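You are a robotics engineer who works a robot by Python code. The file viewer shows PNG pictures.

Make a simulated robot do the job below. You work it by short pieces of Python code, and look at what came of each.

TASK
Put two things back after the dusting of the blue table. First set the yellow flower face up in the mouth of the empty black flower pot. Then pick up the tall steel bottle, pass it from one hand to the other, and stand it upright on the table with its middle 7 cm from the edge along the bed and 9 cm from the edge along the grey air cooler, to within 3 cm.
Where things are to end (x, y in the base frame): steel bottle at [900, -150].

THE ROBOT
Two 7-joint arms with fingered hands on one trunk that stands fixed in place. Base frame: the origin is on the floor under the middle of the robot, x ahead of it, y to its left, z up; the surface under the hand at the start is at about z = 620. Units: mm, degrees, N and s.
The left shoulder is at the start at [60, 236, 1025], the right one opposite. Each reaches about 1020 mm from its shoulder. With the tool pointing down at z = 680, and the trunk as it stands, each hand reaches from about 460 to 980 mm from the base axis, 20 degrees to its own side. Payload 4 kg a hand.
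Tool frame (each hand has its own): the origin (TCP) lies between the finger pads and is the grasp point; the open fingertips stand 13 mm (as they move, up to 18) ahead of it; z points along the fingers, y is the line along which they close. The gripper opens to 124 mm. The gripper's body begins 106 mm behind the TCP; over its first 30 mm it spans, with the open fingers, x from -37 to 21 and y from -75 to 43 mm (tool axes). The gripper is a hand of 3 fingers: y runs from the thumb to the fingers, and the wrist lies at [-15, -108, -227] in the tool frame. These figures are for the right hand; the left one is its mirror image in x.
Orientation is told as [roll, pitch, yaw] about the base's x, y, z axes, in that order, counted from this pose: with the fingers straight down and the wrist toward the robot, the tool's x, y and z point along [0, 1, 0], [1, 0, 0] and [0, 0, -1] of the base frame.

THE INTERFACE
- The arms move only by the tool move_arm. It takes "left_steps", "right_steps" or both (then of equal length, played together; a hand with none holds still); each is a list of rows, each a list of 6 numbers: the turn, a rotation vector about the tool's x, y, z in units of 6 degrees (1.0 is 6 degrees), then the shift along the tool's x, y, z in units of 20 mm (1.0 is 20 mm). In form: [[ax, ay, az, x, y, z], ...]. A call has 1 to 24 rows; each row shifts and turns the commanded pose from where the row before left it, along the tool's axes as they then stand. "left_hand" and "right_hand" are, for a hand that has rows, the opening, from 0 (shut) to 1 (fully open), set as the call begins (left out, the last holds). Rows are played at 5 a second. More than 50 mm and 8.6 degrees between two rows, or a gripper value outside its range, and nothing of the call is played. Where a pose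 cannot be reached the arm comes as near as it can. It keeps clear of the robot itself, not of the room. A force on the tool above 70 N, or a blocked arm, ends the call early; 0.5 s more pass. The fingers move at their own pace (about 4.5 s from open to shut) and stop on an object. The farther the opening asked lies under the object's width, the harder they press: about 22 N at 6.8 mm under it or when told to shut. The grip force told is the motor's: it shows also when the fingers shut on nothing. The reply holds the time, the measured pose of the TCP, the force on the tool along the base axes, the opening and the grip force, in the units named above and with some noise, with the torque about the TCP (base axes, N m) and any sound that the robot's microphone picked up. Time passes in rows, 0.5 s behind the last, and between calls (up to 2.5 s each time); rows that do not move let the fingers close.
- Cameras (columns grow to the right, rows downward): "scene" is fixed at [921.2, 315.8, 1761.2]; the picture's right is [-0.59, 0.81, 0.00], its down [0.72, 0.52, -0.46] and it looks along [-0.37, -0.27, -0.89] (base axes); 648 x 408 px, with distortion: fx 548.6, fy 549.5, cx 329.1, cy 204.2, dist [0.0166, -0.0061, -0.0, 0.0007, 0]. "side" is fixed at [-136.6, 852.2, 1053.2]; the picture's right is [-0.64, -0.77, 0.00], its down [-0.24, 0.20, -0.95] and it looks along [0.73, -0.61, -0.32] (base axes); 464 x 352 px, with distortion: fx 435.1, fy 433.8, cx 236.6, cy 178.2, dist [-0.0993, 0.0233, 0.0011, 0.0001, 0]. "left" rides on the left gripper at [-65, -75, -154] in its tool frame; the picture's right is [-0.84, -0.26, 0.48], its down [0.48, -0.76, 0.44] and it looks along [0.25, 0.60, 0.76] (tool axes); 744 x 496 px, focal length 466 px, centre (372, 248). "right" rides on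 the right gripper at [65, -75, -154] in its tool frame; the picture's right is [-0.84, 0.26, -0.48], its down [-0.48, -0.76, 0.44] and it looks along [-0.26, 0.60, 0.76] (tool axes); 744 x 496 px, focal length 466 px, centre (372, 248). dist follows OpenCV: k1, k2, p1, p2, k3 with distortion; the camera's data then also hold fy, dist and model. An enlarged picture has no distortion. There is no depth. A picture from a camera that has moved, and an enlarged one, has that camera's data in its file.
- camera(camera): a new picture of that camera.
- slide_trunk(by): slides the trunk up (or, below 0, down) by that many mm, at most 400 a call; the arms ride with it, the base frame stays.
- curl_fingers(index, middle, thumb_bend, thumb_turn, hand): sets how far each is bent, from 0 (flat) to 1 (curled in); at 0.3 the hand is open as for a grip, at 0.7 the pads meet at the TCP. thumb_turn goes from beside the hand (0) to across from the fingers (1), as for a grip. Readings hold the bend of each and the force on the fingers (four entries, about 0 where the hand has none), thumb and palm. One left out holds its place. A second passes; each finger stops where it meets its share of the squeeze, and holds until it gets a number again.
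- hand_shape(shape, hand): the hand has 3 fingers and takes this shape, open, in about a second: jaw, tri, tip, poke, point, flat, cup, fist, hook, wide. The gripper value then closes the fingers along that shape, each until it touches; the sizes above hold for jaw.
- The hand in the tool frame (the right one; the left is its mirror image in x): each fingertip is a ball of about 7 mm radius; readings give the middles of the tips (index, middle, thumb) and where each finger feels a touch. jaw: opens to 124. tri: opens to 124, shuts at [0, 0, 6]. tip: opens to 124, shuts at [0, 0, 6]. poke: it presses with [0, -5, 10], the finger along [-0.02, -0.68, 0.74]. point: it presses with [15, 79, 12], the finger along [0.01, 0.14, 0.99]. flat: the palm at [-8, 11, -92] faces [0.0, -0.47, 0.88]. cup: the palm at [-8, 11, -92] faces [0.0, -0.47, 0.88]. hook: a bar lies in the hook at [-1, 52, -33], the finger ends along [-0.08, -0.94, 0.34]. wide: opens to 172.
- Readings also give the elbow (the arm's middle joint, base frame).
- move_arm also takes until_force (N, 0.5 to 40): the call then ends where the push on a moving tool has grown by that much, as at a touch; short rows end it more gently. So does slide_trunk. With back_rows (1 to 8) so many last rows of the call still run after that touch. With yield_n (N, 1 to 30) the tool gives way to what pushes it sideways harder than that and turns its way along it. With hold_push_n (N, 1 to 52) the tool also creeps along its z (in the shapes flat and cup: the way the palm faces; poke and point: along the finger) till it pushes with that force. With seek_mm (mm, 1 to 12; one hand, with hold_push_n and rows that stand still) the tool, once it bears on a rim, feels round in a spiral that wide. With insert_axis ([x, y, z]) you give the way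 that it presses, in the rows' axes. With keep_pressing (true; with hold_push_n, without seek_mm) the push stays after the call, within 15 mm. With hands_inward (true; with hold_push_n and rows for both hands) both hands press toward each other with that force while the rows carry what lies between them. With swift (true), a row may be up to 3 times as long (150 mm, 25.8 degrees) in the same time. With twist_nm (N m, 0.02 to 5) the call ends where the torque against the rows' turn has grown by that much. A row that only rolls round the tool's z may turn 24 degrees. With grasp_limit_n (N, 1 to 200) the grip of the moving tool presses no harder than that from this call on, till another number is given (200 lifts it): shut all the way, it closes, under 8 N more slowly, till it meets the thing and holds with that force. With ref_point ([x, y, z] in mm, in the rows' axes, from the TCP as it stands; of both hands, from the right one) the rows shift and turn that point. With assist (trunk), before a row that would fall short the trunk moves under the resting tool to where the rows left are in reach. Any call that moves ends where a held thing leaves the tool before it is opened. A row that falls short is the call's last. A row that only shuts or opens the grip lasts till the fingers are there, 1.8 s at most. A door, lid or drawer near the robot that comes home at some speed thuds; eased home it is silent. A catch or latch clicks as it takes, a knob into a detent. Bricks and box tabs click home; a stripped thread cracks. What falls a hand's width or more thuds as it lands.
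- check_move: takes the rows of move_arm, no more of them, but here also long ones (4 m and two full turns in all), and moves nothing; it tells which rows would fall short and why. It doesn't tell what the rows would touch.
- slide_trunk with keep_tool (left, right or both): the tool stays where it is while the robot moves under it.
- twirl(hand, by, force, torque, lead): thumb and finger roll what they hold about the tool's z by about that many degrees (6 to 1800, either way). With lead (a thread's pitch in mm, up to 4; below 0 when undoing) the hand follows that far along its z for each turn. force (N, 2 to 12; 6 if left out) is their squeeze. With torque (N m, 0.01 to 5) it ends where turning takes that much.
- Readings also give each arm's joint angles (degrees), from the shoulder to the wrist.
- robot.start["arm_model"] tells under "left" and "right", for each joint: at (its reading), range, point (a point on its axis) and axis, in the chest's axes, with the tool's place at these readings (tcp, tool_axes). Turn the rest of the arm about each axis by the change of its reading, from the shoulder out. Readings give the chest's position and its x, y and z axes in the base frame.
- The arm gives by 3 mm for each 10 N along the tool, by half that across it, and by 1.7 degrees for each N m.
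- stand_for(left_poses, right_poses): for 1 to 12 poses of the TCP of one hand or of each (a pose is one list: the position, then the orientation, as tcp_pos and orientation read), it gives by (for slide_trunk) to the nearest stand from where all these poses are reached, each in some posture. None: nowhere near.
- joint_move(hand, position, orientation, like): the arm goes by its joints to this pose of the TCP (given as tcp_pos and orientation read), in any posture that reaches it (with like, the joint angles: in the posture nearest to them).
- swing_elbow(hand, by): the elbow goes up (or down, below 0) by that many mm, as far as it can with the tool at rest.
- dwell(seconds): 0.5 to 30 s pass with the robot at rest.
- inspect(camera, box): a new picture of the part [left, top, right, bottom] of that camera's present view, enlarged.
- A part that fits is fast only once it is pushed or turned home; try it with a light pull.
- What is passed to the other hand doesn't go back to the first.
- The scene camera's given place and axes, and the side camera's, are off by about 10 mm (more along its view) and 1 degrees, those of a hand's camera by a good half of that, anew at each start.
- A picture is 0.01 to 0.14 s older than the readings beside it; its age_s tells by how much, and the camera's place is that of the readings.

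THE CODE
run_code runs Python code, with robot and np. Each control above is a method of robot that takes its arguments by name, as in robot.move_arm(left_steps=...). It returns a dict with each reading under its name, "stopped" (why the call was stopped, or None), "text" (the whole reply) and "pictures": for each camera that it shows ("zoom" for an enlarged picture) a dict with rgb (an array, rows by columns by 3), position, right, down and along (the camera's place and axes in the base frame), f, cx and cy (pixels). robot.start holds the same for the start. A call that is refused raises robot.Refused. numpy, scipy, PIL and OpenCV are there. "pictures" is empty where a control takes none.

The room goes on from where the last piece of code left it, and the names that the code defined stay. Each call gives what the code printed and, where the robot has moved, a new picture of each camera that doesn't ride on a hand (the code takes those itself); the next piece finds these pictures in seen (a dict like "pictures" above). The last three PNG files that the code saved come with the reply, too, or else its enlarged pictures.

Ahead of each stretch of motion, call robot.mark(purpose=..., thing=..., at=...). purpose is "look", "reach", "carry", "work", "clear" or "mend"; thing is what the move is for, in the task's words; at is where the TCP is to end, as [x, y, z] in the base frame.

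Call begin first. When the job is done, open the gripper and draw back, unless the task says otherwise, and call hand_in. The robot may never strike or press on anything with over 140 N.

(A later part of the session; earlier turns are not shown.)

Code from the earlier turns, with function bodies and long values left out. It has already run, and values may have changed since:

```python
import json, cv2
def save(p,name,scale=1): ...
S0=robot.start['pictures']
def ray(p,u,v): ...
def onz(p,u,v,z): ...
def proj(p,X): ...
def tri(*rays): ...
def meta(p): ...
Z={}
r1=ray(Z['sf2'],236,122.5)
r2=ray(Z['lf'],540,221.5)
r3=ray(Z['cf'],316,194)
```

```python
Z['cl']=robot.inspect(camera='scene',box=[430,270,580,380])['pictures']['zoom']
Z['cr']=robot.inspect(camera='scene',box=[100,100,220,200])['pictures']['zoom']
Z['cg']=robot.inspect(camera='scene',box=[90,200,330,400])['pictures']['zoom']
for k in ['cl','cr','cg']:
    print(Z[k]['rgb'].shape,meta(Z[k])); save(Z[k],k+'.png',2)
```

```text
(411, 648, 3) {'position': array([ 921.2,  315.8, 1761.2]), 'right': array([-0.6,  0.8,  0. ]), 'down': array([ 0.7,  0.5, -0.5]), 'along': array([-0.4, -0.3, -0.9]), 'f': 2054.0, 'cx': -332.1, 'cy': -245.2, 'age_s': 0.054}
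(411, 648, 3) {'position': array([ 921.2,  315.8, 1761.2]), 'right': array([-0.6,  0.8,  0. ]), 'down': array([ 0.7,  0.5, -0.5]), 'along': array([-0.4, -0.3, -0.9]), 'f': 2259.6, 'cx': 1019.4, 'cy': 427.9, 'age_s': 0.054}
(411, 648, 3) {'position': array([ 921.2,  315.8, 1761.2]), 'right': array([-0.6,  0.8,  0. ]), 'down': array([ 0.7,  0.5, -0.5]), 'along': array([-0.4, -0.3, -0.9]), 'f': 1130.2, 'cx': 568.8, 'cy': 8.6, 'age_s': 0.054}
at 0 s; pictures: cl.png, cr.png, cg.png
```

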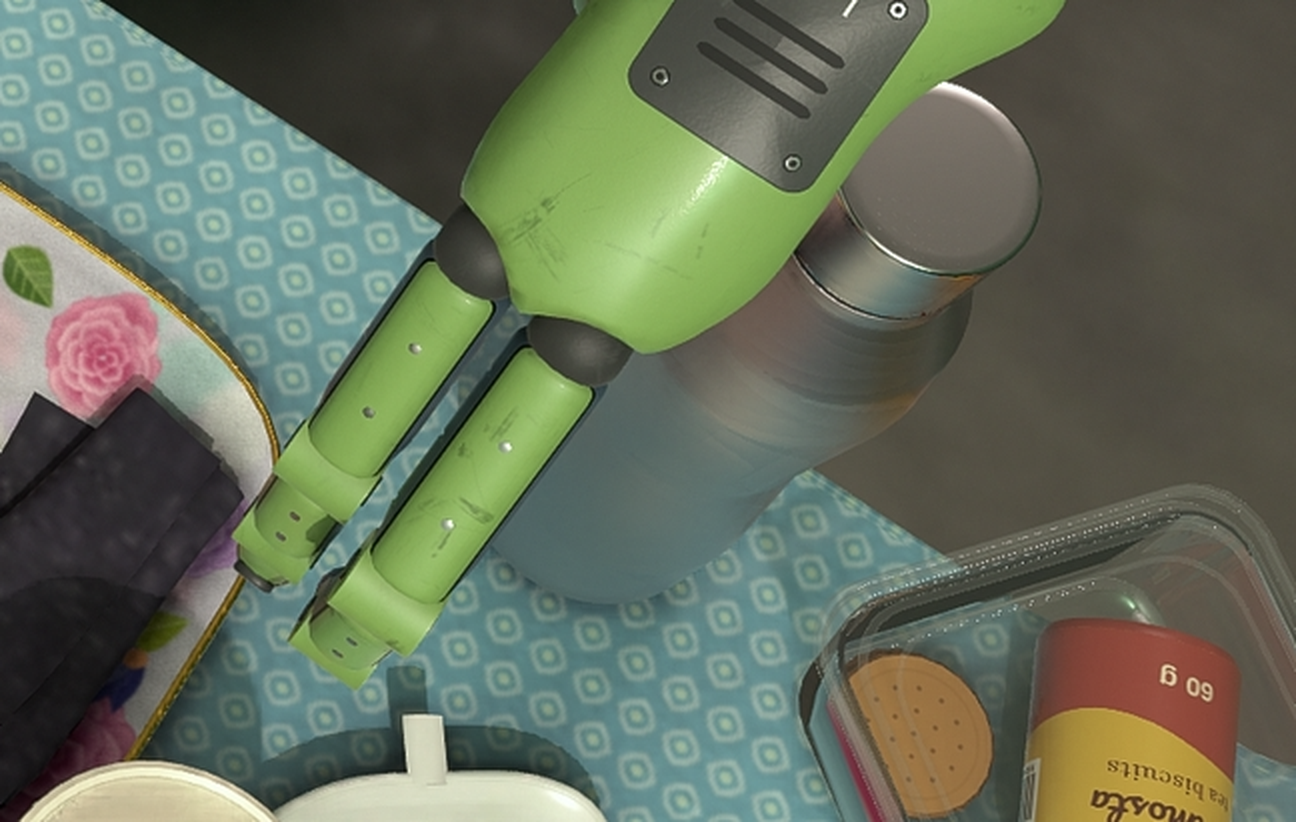

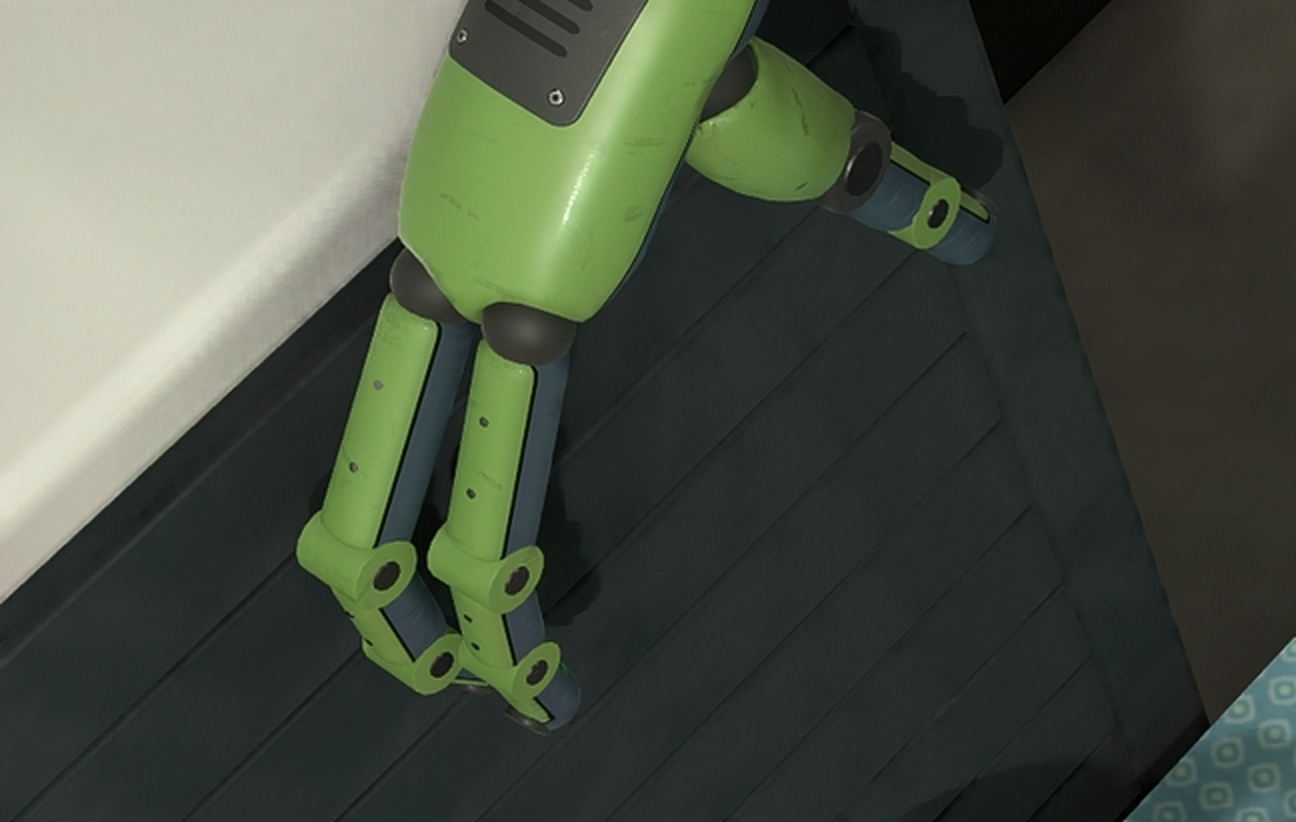

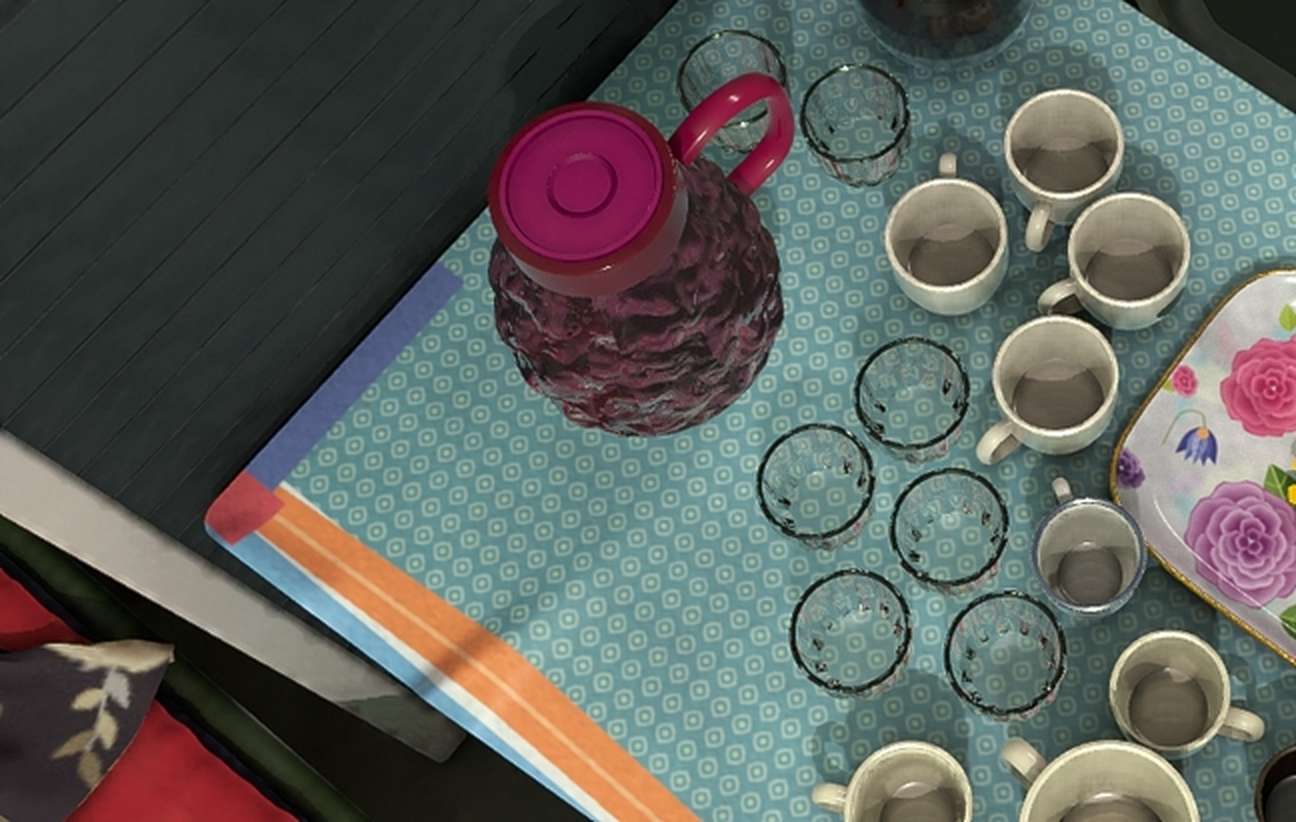

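```python
from scipy.spatial.transform import Rotation as Rot, Slerp
from scipy.optimize import least_squares
R0=np.array([[0,1,0],[1,0,0],[0,0,-1.]]).T
def Rof(o): return Rot.from_euler('xyz',o,degrees=True).as_matrix()@R0
def oof(R): return Rot.from_matrix(R@R0.T).as_euler('xyz',degrees=True)
def tips(r,h): return np.array(r[h+'_tcp_pos'])+np.array(r[h+'_fingertips'])@Rof(r[h+'_orientation']).T
st=robot.start
TL=tips(st,'left');TR=tips(st,'right')
for k in S0: Z[k+'0']=S0[k]
camof={}
for k in Z: camof[k]={'s':'side','c':'scene','l':'left','r':'right'}[k[0]]
camof['scene0']='scene'
obs=[ # name, pic, u,v, scale
('Li','sl',521,860,3),('Lm','sl',443,868,3),('Lt','sl',917,915,3),
('Ri','sr',366,868,3),('Rm','sr',414,862,3),('Rt','sr',867,908,3),
('Rt','cr',968,238,2),('Ri','cr',553,703,2),
('Li','left0',720,413,2),('Lm','left0',660,450,2),('Ri','right0',778,422,2),('Rm','right0',843,459,2),
('flower','sf2',472,245,2),('flower','lf',1080,443,2),('flower','cf',316,194,1),
('cap','sb',669,78,3),('cap','cl',941,178,2),
('jug','cg',581,185,2),('jug','right0',348,428,2),('jug','sb',1332,21,3),
('pot','cp',596,376,2),('pot','sp',218,97,1),
('cupblue','cf',87,243,1),('cupblue','sb',944,409,3),('cupblue','left0',1422,423,2),
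('cupA','cg',1055,373,2),('cupA','sb',1154,407,3),
('cupB','cg',1129,248,2),('cupB','sb',1300,448,3),
('cupC','cg',1170,691,2),('cupC','left0',1232,450,2),
('cupD','cg',909,802,2),('cupD','left0',1232,228,2),
('rose1','cf',301,291,1),('rose1','lf',656,203,2),
('rose2','cf',206,235,1),('rose2','left0',1384,633,2),
('rose3','cf',224,120,1),('rose3','sf',311,164,1),
('orange','cf',171,154,1),('orange','sf2',852,209,2),
('cloth1','cl',35,394,2),('cloth1','lf',851,937,2),('cloth1','sf2',349,618,2),
('dishh','cl',422,715,2),('dishh','sb',555,775,3),
('blue1','cg',462,284,2),('blue1','right0',520,635,2),
('blue2','cg',276,490,2),('blue2','right0',609,436,2),
('glass1','cg',732,77,2),('glass1','right0',222,912,2),
]
known={'Li':TL[0],'Lm':TL[1],'Lt':TL[2],'Ri':TR[0],'Rm':TR[1],'Rt':TR[2]}
cams=['scene','side','left','right']
CORR={c:np.zeros(6) for c in cams}
def corr(p,c):
    x=CORR[c] if isinstance(c,str) else c
    M=np.stack([p['right'],p['down'],p['along']],1)
    M2=M@Rot.from_rotvec(np.radians(x[:3])).as_matrix()
    q=dict(p); q['right'],q['down'],q['along']=M2.T; q['position']=np.array(p['position'])+M@x[3:]
    return q
def BA(obs,known,zpri={},verbose=True):
    names=sorted({o[0] for o in obs})
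    X0=[]
    for n in names:
        if n in known: X0.append(known[n])
        else: X0.append(tri(*[ray(corr(Z[o[1]],camof[o[1]]),(o[2]+.5)/o[4]-.5,(o[3]+.5)/o[4]-.5) for o in obs if o[0]==n])[0])
    def res(x):
        C={c:x[6*i:6*i+6] for i,c in enumerate(cams)}; X=dict(zip(names,x[24:].reshape(-1,3)))
        r=[]
        for n,k,u,v,s in obs:
            p=corr(Z[k],C[camof[k]]); d=np.linalg.norm(X[n]-p['position'])
            e=(proj(p,X[n])[0]-np.array([(u+.5)/s-.5,(v+.5)/s-.5]))*d/p['f']
            r+=list(e/0.8)
        for c in cams:
            k=1 if c in('scene','side') else .55
            r+=list(C[c][:3]/(0.7*k))+list(C[c][3:]/(np.array([7,7,12])*k))
        for n in known:
            if n in X: r+=list((X[n]-known[n])/1.0)
        for n,(z,s) in zpri.items(): r.append((X[n][2]-z)/s)
        return np.array(r)
    s=least_squares(res,np.r_[np.concatenate([CORR[c] for c in cams]),np.ravel(X0)],loss='soft_l1',f_scale=2)
    for i,c in enumerate(cams): CORR[c]=s.x[6*i:6*i+6]
    X=dict(zip(names,s.x[24:].reshape(-1,3)))
    if verbose:
        for c in cams: print(c,np.round(CORR[c],2).tolist())
        r=res(s.x)[:2*len(obs)].reshape(-1,2)*.8
        for n in names: print(n,X[n],[round(float(np.linalg.norm(r[i])),1) for i,o in enumerate(obs) if o[0]==n])
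    return X
X=BA(obs,known,{'blue1':(621,4),'blue2':(621,4)})
```

```text
scene [-0.78, -0.02, -0.52, -1.1, 4.07, 2.82]
side [-0.07, 0.05, -0.48, -2.73, -8.7, -4.73]
left [-0.31, -0.43, -0.33, -0.07, 4.58, 7.53]
right [0.1, 0.05, 0.51, 1.07, 4.64, 15.42]
Li [674.7 354.3 963.2] [0.1, 0.2]
Lm [674.4 371.3 963.3] [0.7, 0.1]
Lt [536.6 363.5 966.3] [0.3]
Ri [ 738.2 -209.4  916.6] [0.4, 0.6, 0.6]
Rm [ 738.3 -226.7  916.9] [0.9, 0.6]
Rt [ 600.3 -217.2  919.9] [0.3, 0.4]
blue1 [ 800.6 -216.2  621.2] [0.2, 0.3]
blue2 [ 937.2 -214.1  621.7] [0.2, 0.3]
cap [494.1 435.6 896.9] [0.1, 0.1]
cloth1 [566.1 298.8 625. ] [0.2, 0.2, 0.1]
cupA [665.4  78.7 677. ] [0.5, 0.6]
cupB [590.4  68.5 677.5] [0.2, 0.2]
cupC [754.6 214.2 674.6] [0.4, 0.3]
cupD [865.9 149.4 680.9] [0.3, 0.2]
cupblue [725.8 145.3 673.7] [0.6, 0.2, 0.4]
dishh [584.3 427.3 645.4] [0.3, 0.3]
flower [604.8 245.9 652.4] [0.1, 0.4, 0.4]
glass1 [ 638.6 -156.8  678.5] [0.0, 0.0]
jug [ 754.2 -119.8  804.6] [0.8, 1.1, 2.5]
orange [632.7 147.1 622.6] [0.1, 0.1]
pot [ 517.5 -111.2  716.8] [0.3, 0.3]
rose1 [657.4 272.  624.2] [0.2, 0.2]
rose2 [664.3 199.2 622.5] [0.1, 0.1]
rose3 [591.1 162.6 624.4] [0.4, 0.4]
at 0 s; pictures: none, as the robot has not moved
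```

```python
def P(k): return corr(Z[k],camof[k])
def R_(k,u,v,s=1): return ray(P(k),(u+.5)/s-.5,(v+.5)/s-.5)
def OZ(k,u,v,s,z):
    o,d=R_(k,u,v,s); return o+d*(z-o[2])/d[2]
def toaxis(k,u,v,s,c):
    o,d=R_(k,u,v,s); t=((np.array(c[:2])-o[:2])@d[:2])/(d[:2]@d[:2]); q=o+t*d
    return round(float(np.linalg.norm(q[:2]-c[:2])),1),round(float(q[2]),1)
print('bottle profile')
for uv in [(588,80),(751,78),(594,205),(752,205),(565,320),(788,310),(557,400),(800,400),(565,500),(798,500),(577,620),(792,620),(572,730),(803,730),(570,850),(811,850),(578,960),(811,950)]:
    print(uv,toaxis('sb',*uv,3,X['cap']))
print('pot')
for uv in [(136,96),(301,100),(113,175),(312,175)]: print(uv,toaxis('sp',*uv,1,X['pot']))
for uv in [(360,380),(833,376),(596,171),(600,583),(385,380),(808,376),(596,195),(600,563)]:
    q=OZ('cp',*uv,2,716.8); print(uv,q,np.linalg.norm(q-X['pot']))
print('flower')
for uv in [(91,340),(102,298),(157,328),(822,318),(815,362),(390,305),(553,305),(362,265),(583,275)]: print(uv,toaxis('sf2',*uv,2,X['flower']))
print('table')
for k,uv,s in [('cg',(205,525),2),('cg',(590,820),2),('cg',(400,680),2),('cg',(680,0),2),('cg',(440,260),2),('cp',(0,435),2),('cp',(300,110),2),('cp',(380,100),2),('cp',(1296,700),2),('cl',(950,560),2)]: print(k,uv,OZ(k,*uv,s,620))
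print('jug')
for uv in [(490,280),(783,300)]: print(toaxis('cg',*uv,2,X['jug']))
for uv in [(1184,340),(1195,240),(1220,160),(1250,95),(1250,30)]: print(toaxis('sb',*uv,3,X['jug']))
Z['cc']=robot.inspect(camera='scene',box=[0,0,300,300])['pictures']['zoom'];camof['cc']='scene'
Z['sc']=robot.inspect(camera='side',box=[255,35,464,200])['pictures']['zoom'];camof['sc']='side'
Z['cf2']=robot.inspect(camera='scene',box=[358,290,428,352])['pictures']['zoom'];camof['cf2']='scene'
save(Z['cc'],'cc.png',2);save(Z['sc'],'sc.png',3);save(Z['cf2'],'cf2.png',2)
```

```text
bottle profile
(588, 80) (22.1, 896.9)
(751, 78) (22.7, 896.7)
(594, 205) (21.7, 861.3)
(752, 205) (22.4, 860.4)
(565, 320) (31.0, 828.0)
(788, 310) (32.1, 829.4)
(557, 400) (34.1, 804.3)
(800, 400) (35.2, 802.3)
(565, 500) (33.0, 773.6)
(798, 500) (34.3, 771.5)
(577, 620) (30.9, 735.8)
(792, 620) (32.1, 733.4)
(572, 730) (33.7, 700.5)
(803, 730) (35.0, 697.6)
(570, 850) (35.7, 660.8)
(811, 850) (37.0, 657.3)
(578, 960) (34.7, 623.0)
(811, 950) (36.7, 622.8)
pot
(136, 96) (43.1, 713.9)
(301, 100) (43.0, 719.8)
(113, 175) (51.8, 667.4)
(312, 175) (53.0, 678.5)
(360, 380) [ 544.5 -145.4  716.8] 43.467950350723505
(833, 376) [491.7 -76.  716.8] 43.71076008769382
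(596, 171) [ 483.5 -138.6  716.8] 43.6941141975295
(600, 583) [550.9 -83.4 716.8] 43.38245810557455
(385, 380) [ 541.7 -141.7  716.8] 38.86349456997309
(808, 376) [494.4 -79.7 716.8] 39.10021271250622
(596, 195) [ 487.6 -135.4  716.8] 38.46361742311938
(600, 563) [547.7 -86.  716.8] 39.28855012412944
flower
(91, 340) (54.0, 638.8)
(102, 298) (52.4, 645.2)
(157, 328) (44.7, 640.3)
(822, 318) (49.9, 642.6)
(815, 362) (49.1, 635.7)
(390, 305) (11.5, 643.2)
(553, 305) (11.7, 643.3)
(362, 265) (15.5, 649.4)
(583, 275) (15.9, 648.0)
table
cg (205, 525) [ 971.2 -230.3  620. ]
cg (590, 820) [959.8  22.6 620. ]
cg (400, 680) [967.1 -96.7 620. ]
cg (680, 0) [ 604.3 -237.9  620. ]
cg (440, 260) [ 797.8 -235.9  620. ]
cp (0, 435) [ 562.  -238.1  620. ]
cp (300, 110) [ 467.6 -239.   620. ]
cp (380, 100) [ 455.9 -227.4  620. ]
cp (1296, 700) [454.6   5.3 620. ]
cl (950, 560) [453.3 525.4 620. ]
jug
(56.3, 778.6)
(64.5, 579.4)
(67.7, 642.6)
(64.0, 694.3)
(53.2, 735.0)
(40.0, 767.6)
(41.3, 799.3)
at 0 s; pictures: cc.png, sc.png, cf2.png
```

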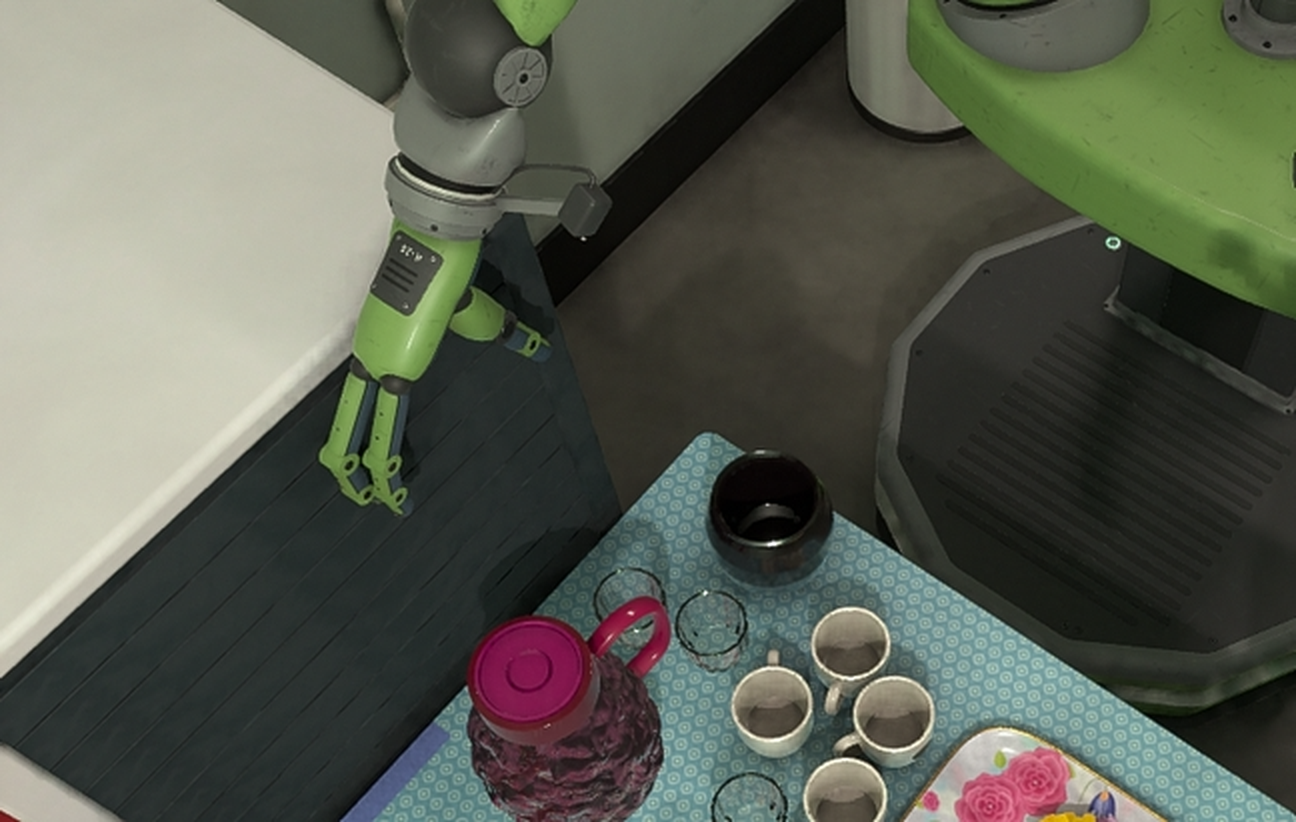

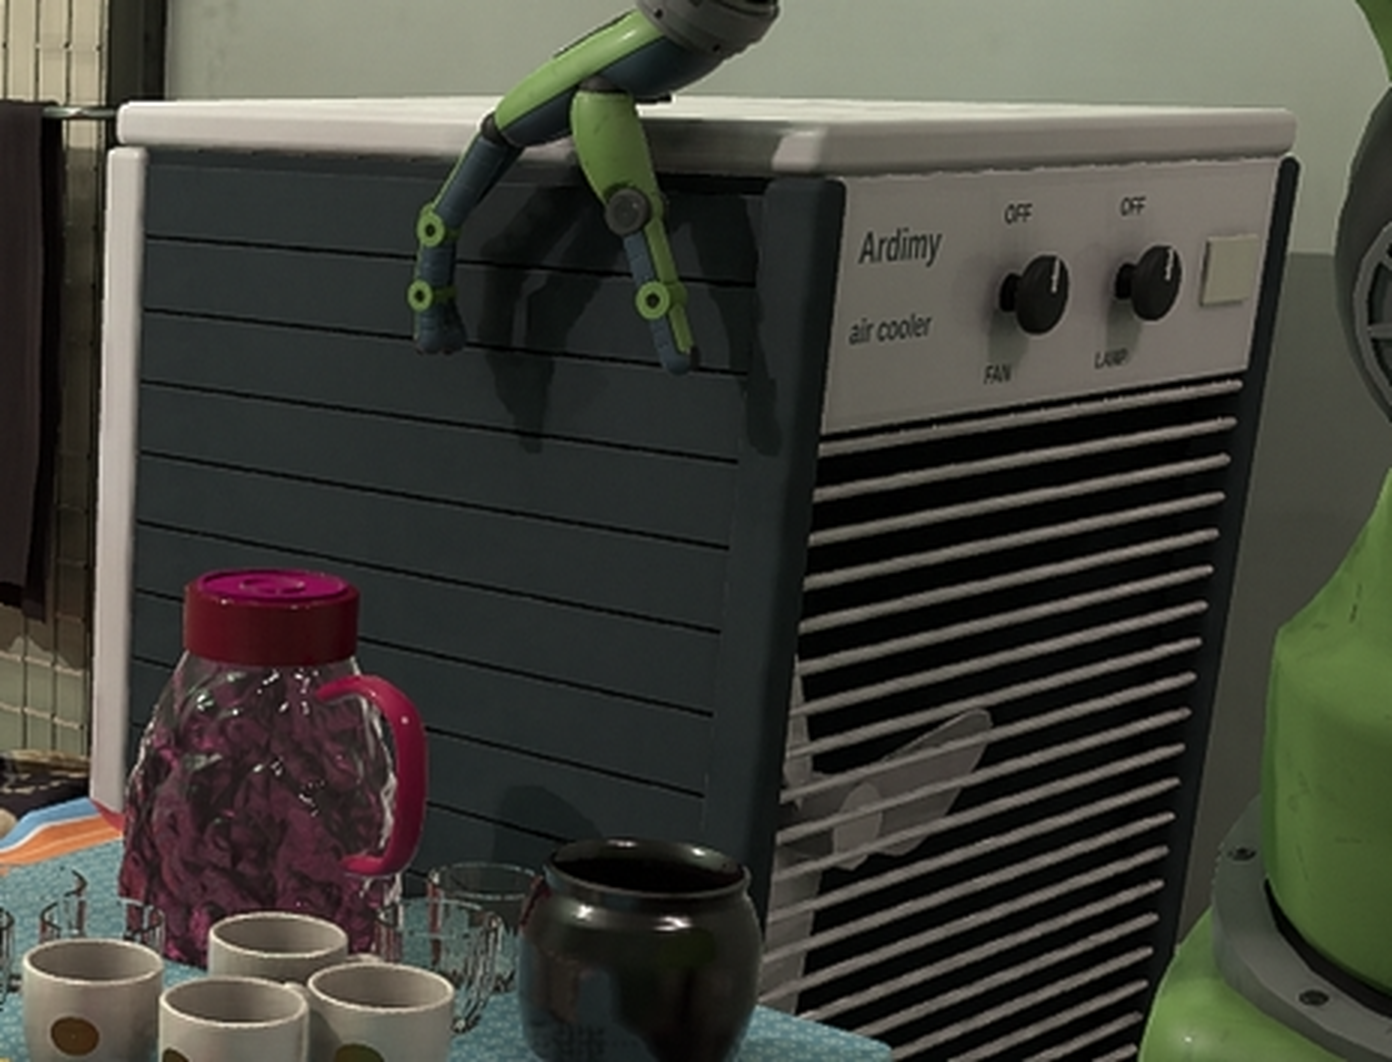

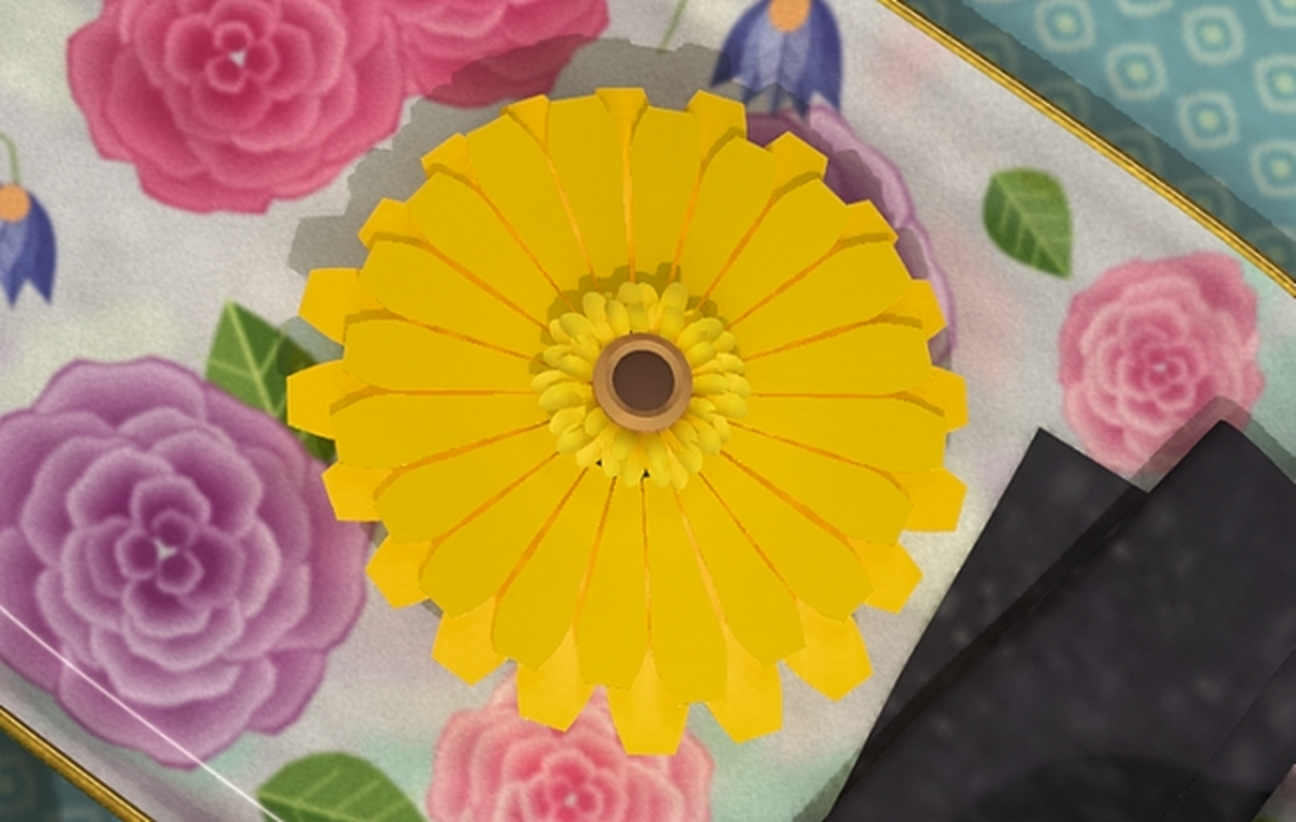

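```python
low={'cf2':[(620,88),(720,96),(805,143),(882,220),(937,302),(966,400),(960,508),(910,594),(853,685),(759,738),(651,753),(543,724),(453,668),(380,588),(329,494),(288,400),(305,291),(372,216),(442,146),(527,99)],
'lf':[(965,80),(1107,81),(1260,95),(1408,180),(1487,810),(1362,872),(1205,895),(1052,882),(900,830),(765,737),(686,618),(608,497),(604,366),(638,253),(727,166),(832,106)],
'sf2':[(92,339),(110,384),(187,420),(262,457),(378,476),(490,477),(598,465),(700,443),(783,410),(814,362),(108,293)]}
up={'cf2':[(575,100),(668,110),(757,146),(834,197),(898,270),(928,355),(943,440),(905,520),(858,603),(783,658),(692,702),(610,684),(515,656),(435,600),(383,508),(334,432),(345,345),(368,260),(417,190),(486,123)],
'lf':[(1042,108),(1172,107),(1295,172),(1415,252),(1385,793),(1268,845),(1120,865),(978,816),(850,758),(772,650),(692,542),(674,433),(665,318),(735,237),(810,160),(915,115)],
'sf2':[(137,292),(160,330),(188,368),(260,401),(333,433),(438,440),(543,442),(640,419),(712,388),(776,354),(822,318),(797,279),(746,243),(680,211),(592,194),(502,180),(410,187),(317,198),(237,222),(172,252)]}
def fitring(D,z0):
    def res(x):
        r=[]
        n=np.array([x[4],x[5],1]);n=n/np.linalg.norm(n)
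        for k in D:
            for uv in D[k]:
                o,d=R_(k,*uv,2);q=o+d*((x[:3]-o)@n)/(d@n); r.append(np.linalg.norm(q-x[:3])-x[3])
        return np.array(r)
    s=least_squares(res,[605,246,z0,50,0,0]);return np.round(s.x,3).tolist(),np.std(s.fun)
print(fitring(low,637));print(fitring(up,642))
print('hub base',OZ('sf2',472,337,2,643))
print('cloth',[OZ('cf',*uv,1,627) for uv in [(409,205),(328,330),(330,362),(385,385),(492,247),(452,203)]])
print('tray',[OZ('cf',*uv,1,635) for uv in [(235,32),(330,75),(430,140),(503,220),(480,295),(380,400),(240,325),(140,245),(105,185),(160,85)]])
# cooler: vertical front corner of the side face
for y in (-250,-260,-270,-280):
    def oy(k,u,v,s):
        o,d=R_(k,u,v,s);return o+d*(y-o[1])/d[1]
    print(y,oy('cc',530,230,2),oy('cc',618,505,2),oy('sc',825,190,3),oy('sc',820,130,3),oy('sc',120,103,3),oy('cc',0,680,2),oy('cc',350,355,2))
# hand joints in tool frame
for n,uv,xt in [('mcp',(492,430),20),('pip',(365,640),22),('dip',(344,775),19),('tip',(366,868),8),('t0',(715,345),10),('t1',(763,605),12),('t2',(819,784),9),('tt',(867,908),0)]:
    o,d=R_('sr',*uv,3);q=o+d*(-217.5+xt-o[1])/d[1];print(n,Rof(st['right_orientation']).T@(q-st['right_tcp_pos']))
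for z in (750,780,810): print('chest',z,[OZ('scene0',*uv,2,z) for uv in [(668,45),(760,120),(870,185),(1000,225),(1070,215)]])
```

```text
([605.512, 246.828, 640.483, 51.592, -0.003, 0.01], np.float64(1.2947483490383835))
([604.178, 245.75, 643.294, 46.125, 0.005, -0.001], np.float64(1.2616158838924734))
hub base [596.3 252.7 643. ]
cloth [array([565.9, 299.1, 627. ]), array([668.7, 300.7, 627. ]), array([685. , 313.1, 627. ]), array([675.8, 349.8, 627. ]), array([556.8, 359.4, 627. ]), array([547.2, 322. , 627. ])]
tray [array([536.7, 133.4, 635. ]), array([523.2, 205.3, 635. ]), array([521.3, 286.7, 635. ]), array([539.2, 355.7, 635. ]), array([591.5, 369.1, 635. ]), array([687.3, 352. , 635. ]), array([702.3, 252.7, 635. ]), array([699.1, 169. , 635. ]), array([680.4, 125.6, 635. ]), array([600.4, 113.8, 635. ])]
-250 [ 558.  -250.   981.6] [ 561.4 -250.   618.3] [ 554.7 -250.   996.7] [ 560.5 -250.  1022.1] [1005.4 -250.  1022.2] [ 962.8 -250.  1007.7] [ 704.9 -250.  1011. ]
-260 [ 551.5 -260.   967.9] [ 555.  -260.   598.2] [ 560.9 -260.   996.1] [ 566.8 -260.  1021.7] [1015.7 -260.  1021.8] [ 963.5 -260.   994.4] [ 701.  -260.   997.9]
-270 [ 545.  -270.   954.2] [ 548.6 -270.   578.1] [ 567.2 -270.   995.5] [ 573.1 -270.  1021.4] [1026.  -270.  1021.5] [ 964.2 -270.   981.2] [ 697.2 -270.   984.7]
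-280 [ 538.6 -280.   940.5] [ 542.2 -280.   558. ] [ 573.5 -280.   994.9] [ 579.4 -280.  1021. ] [1036.3 -280.  1021.1] [ 964.9 -280.   968. ] [ 693.3 -280.   971.5]
mcp [ 19.9  30.4 -98.3]
pip [ 21.9  61.8 -49.8]
dip [ 18.9  68.  -18. ]
tip [ 7.9 68.4  4.7]
t0 [  10.   -22.1 -117.9]
t1 [ 12.1 -42.4 -63. ]
t2 [  9.1 -59.4 -25. ]
tt [  0.1 -68.8   2. ]
chest 750 [array([ 101.5, -274.9,  750. ]), array([ 132.2, -116.8,  750. ]), array([136.4,  38.4, 750. ]), array([ 97.3, 184.9, 750. ]), array([ 38.1, 241.4, 750. ])]
chest 780 [array([ 126. , -257.3,  780. ]), array([ 155.8, -103.9,  780. ]), array([159.9,  46.7, 780. ]), array([121.9, 188.8, 780. ]), array([ 64.5, 243.6, 780. ])]
chest 810 [array([ 150.5, -239.6,  810. ]), array([179.4, -91. , 810. ]), array([183.3,  54.9, 810. ]), array([146.5, 192.7, 810. ]), array([ 90.9, 245.8, 810. ])]
at 0 s; pictures: none, as the robot has not moved
```

```python
from scipy.interpolate import CubicSpline, PchipInterpolator, make_interp_spline
def Rside(psi,th):
    p,t=np.radians([psi,th]);z=np.array([np.cos(p)*np.cos(t),np.sin(p)*np.cos(t),-np.sin(t)]);y=np.array([-np.sin(p),np.cos(p),0])
    return np.stack([np.cross(y,z),y,z],1)
def rows_of(start,poses):
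    p,R=start;rows=[]
    for q,Q in poses:
        rows.append([float(a) for a in np.r_[np.degrees(Rot.from_matrix(R.T@Q).as_rotvec())/6,R.T@(np.array(q)-p)/20]])
        p,R=np.array(q,float),Q
    return rows
def pose(r,h): return np.array(r[h+'_tcp_pos'],float),Rof(r[h+'_orientation'])
CMD={h:pose(st,h) for h in('left','right')}
Y=lambda a:Rof([0,0,a])
seq=[([660,-100,921],Y(0)),([605,246,760],Y(25)),([605,246,645],Y(25)),([605,246,780],Y(25)),([517,-111,780],Y(15)),([517,-111,722],Y(15)),([540,-50,1000],Y(20)),([600,170,1060],Y(30)),([600,170,978],Y(30)),([754,20,978],Y(14)),([850,-25,978],Y(8)),([895,-120,975],Y(0)),([900,-150,950],Y(0)),([900,-150,878],Y(0)),([890,-150,970],Y(0))]
r=robot.check_move(right_steps=rows_of(CMD['right'],seq));print(r['text']);print(r.keys())
Rg=Rside(-45,15);b=np.array([494,435.6,772])
seq=[([480,500,950],Rside(-70,55)),(b-130*Rg[:,2],Rg),(b,Rg),(b+[0,0,100],Rg),([600,170,872],Rg),(np.array([600,170,872])-140*Rg[:,2],Rg)]
r=robot.check_move(left_steps=rows_of(CMD['left'],seq));print(r['text'])
```

```text
every row is in reach
right fingertips at the last pose, as now bent (base frame): [[959.0, -143.0, 967.0], [959.0, -160.0, 967.0], [821.0, -151.0, 970.0]]
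dict_keys(['stopped', 'text', 'every row is in reach', 'right fingertips at the last pose, as now bent (base frame)', 'pictures'])
left hand would fall short: row 6 (row 6: joint 4 at its end (1 is at the shoulder); short by 94.0 mm and 0.0 degrees; the last pose is in reach with the trunk moved by 150.0 mm; with assist the robot looks for a place from which the rows are in reach)
left fingertips at the last pose, as now bent (base frame): [[558.0, 309.0, 915.0], [555.0, 312.0, 899.0], [457.0, 215.0, 908.0]]
at 0 s; pictures: scene, side
```

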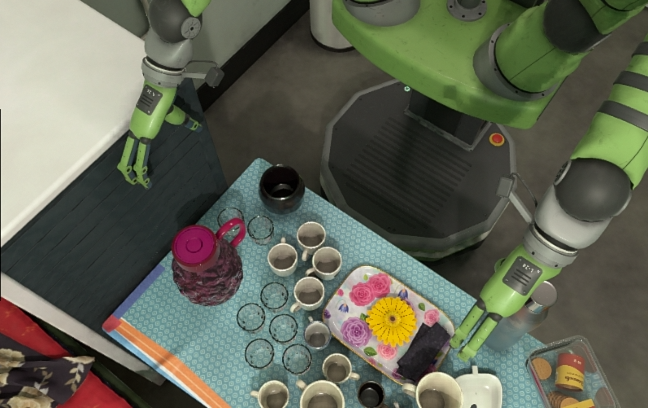

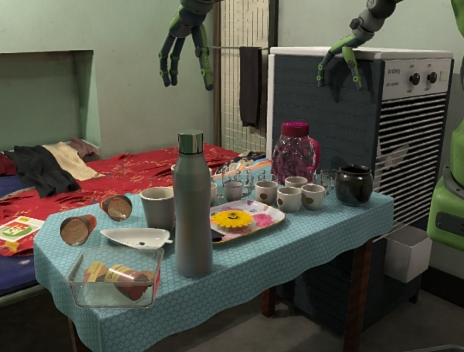

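```python
def curve(wps,n=None,vmax=42,wmax=7.0,ramp=(0.25,0.3)):
    """smooth path through poses (first = start); returns n poses with eased speed"""
    Pp=np.array([w[0] for w in wps],float);Rs=[w[1] for w in wps]
    rv=np.array([Rot.from_matrix(Rs[0].T@R).as_rotvec() for R in Rs])
    seg=np.maximum(np.linalg.norm(np.diff(Pp,axis=0),axis=1)/vmax,np.degrees(np.linalg.norm(np.diff(rv,axis=0),axis=1))/wmax)
    t=np.r_[0,np.cumsum(seg)]
    fp=PchipInterpolator(t,Pp);fr=PchipInterpolator(t,rv)
    tt=np.linspace(0,t[-1],600)
    ds=np.maximum(np.linalg.norm(np.diff(fp(tt),axis=0),axis=1)/vmax,np.degrees(np.linalg.norm(np.diff(fr(tt),axis=0),axis=1))/wmax)
    s=np.r_[0,np.cumsum(ds)]
    u=np.linspace(0,1,600);v=np.minimum(1,np.minimum((u+1e-6)/max(ramp[0],1e-6),(1-u+1e-6)/max(ramp[1],1e-6)))
    c=np.cumsum(v);mean=v.mean();c=(c-c[0])/(c[-1]-c[0])
    if n is None: n=int(np.ceil(s[-1]/mean))
    ti=np.interp(np.interp(np.arange(1,n+1)/n,u,c)*s[-1],s,tt)
    return [(fp(a),Rs[0]@Rot.from_rotvec(fr(a)).as_matrix()) for a in ti]
def show(r,hs=('left','right')):
    print('t',r['time_s'],'stopped',r['stopped'])
    for l in r['text'].split('\n'):
        if any(l.startswith(h) for h in hs) or not(l.startswith('left') or l.startswith('right') or l.startswith('chest axes') or l.startswith('time')): print('  ',l)
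LAST=st
def go(left=None,right=None,**kw):
    global LAST
    a={}
    if left is not None: a['left_steps']=rows_of(CMD['left'],left)
    if right is not None: a['right_steps']=rows_of(CMD['right'],right)
    r=robot.move_arm(**a,**kw);LAST=r
    for h,p in(('left',left),('right',right)):
        if p is not None: CMD[h]=pose(r,h) if r['stopped'] else (np.array(p[-1][0],float),p[-1][1])
    show(r,[h for h,p in(('left',left),('right',right)) if p is not None]);return r
FL=np.array([605.0,246.3])
path=curve([CMD['right'],([668,-140,921],Y(0)),([642,60,885],Y(12)),([609,222,785],Y(24)),([*FL,695],Y(25))])
for p,R in path: print(p,oof(R))
print(robot.check_move(right_steps=rows_of(CMD['right'],path))['text'])
robot.mark(purpose='reach',thing='yellow flower',at=[605,246,645])
r=go(right=path)
print(r['pictures'].keys())
Z['r1']=robot.camera(camera='right')['pictures']['right'];camof['r1']='right'
Z['l1']=robot.camera(camera='left')['pictures']['left'];camof['l1']='left'
Z['s1']=robot.inspect(camera='side',box=[185,155,295,240])['pictures']['zoom'];camof['s1']='side'
R1=r
save(Z['r1'],'r1.png',2);save(Z['l1'],'l1.png',2);save(Z['s1'],'s1.png',3)
```

```text
[ 669.6 -213.   921.5] [-0.   0.1  0.1]
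[ 669.5 -199.7  921.5] [-0.   0.1  0. ]
[ 669.1 -177.6  921.3] [-0.  0.  0.]
[ 668.2 -146.8  921.1] [-0.  0.  0.]
[ 666.1 -107.5  919.5] [0.  0.  0.6]
[661.8 -66.4 914.5] [0.  0.  2.5]
[656.1 -25.8 907. ] [0.  0.  5.4]
[649.6  14.3 897.6] [0.  0.  8.5]
[643.   54.  886.7] [ 0.   0.  11.6]
[636.1  93.  873.9] [-0.  -0.  14.4]
[628.5 130.6 857.6] [ 0.   0.  17.2]
[620.7 166.5 837.8] [ 0.  0. 20.]
[613.6 199.2 813.2] [ 0.   0.  22.5]
[608.8 223.4 782.2] [-0.  -0.  24.1]
[606.6 235.6 751.9] [-0.  -0.  24.6]
[605.6 241.9 727.2] [-0.  -0.  24.9]
[605.1 244.9 709.3] [-0. -0. 25.]
[605.  246.  698.5] [-0. -0. 25.]
[605.  246.3 695. ] [ 0.  0. 25.]
every row is in reach
right fingertips at the last pose, as now bent (base frame): [[665.0, 282.0, 692.0], [672.0, 267.0, 692.0], [543.0, 217.0, 695.0]]
t 5.2 stopped None
   right_tcp_pos: [607.5, 245.5, 697.7]
   right_orientation: [-0.1, -0.1, 24.7]
   right_contact_force: [0.1, 0.3, -0.3]
   right_ft_torque: [0.02, 0.01, -0.01]
   right_gripper_width: 123.5
   right_grip_force: 0.1
   right_shape: jaw
   right_bend: [0.3, 0.3, 0.3, 0.98]
   right_finger forces: [0.0, 0.0, 0.0, 0.0, 0.0, 0.0]
   right_fingertips: [[7.6, 67.9, 4.8], [-8.7, 69.0, 5.3], [0.1, -68.8, 1.5]]
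   right_joint angles: [-59.2, 77.6, -30.3, 83.3, 17.4, 3.0, 8.8]
   right_elbow: [282.5, 56.7, 1187.0]
   right joints allow a turn about the tool's z of: [80.0, -110.0]
   trunk travel left (down, up): [-388.0, 202.0]
   chest position: [2.3, 0.8, 1024.2]
dict_keys([])
at 5 s; pictures: scene, side, r1.png, l1.png, s1.png
```

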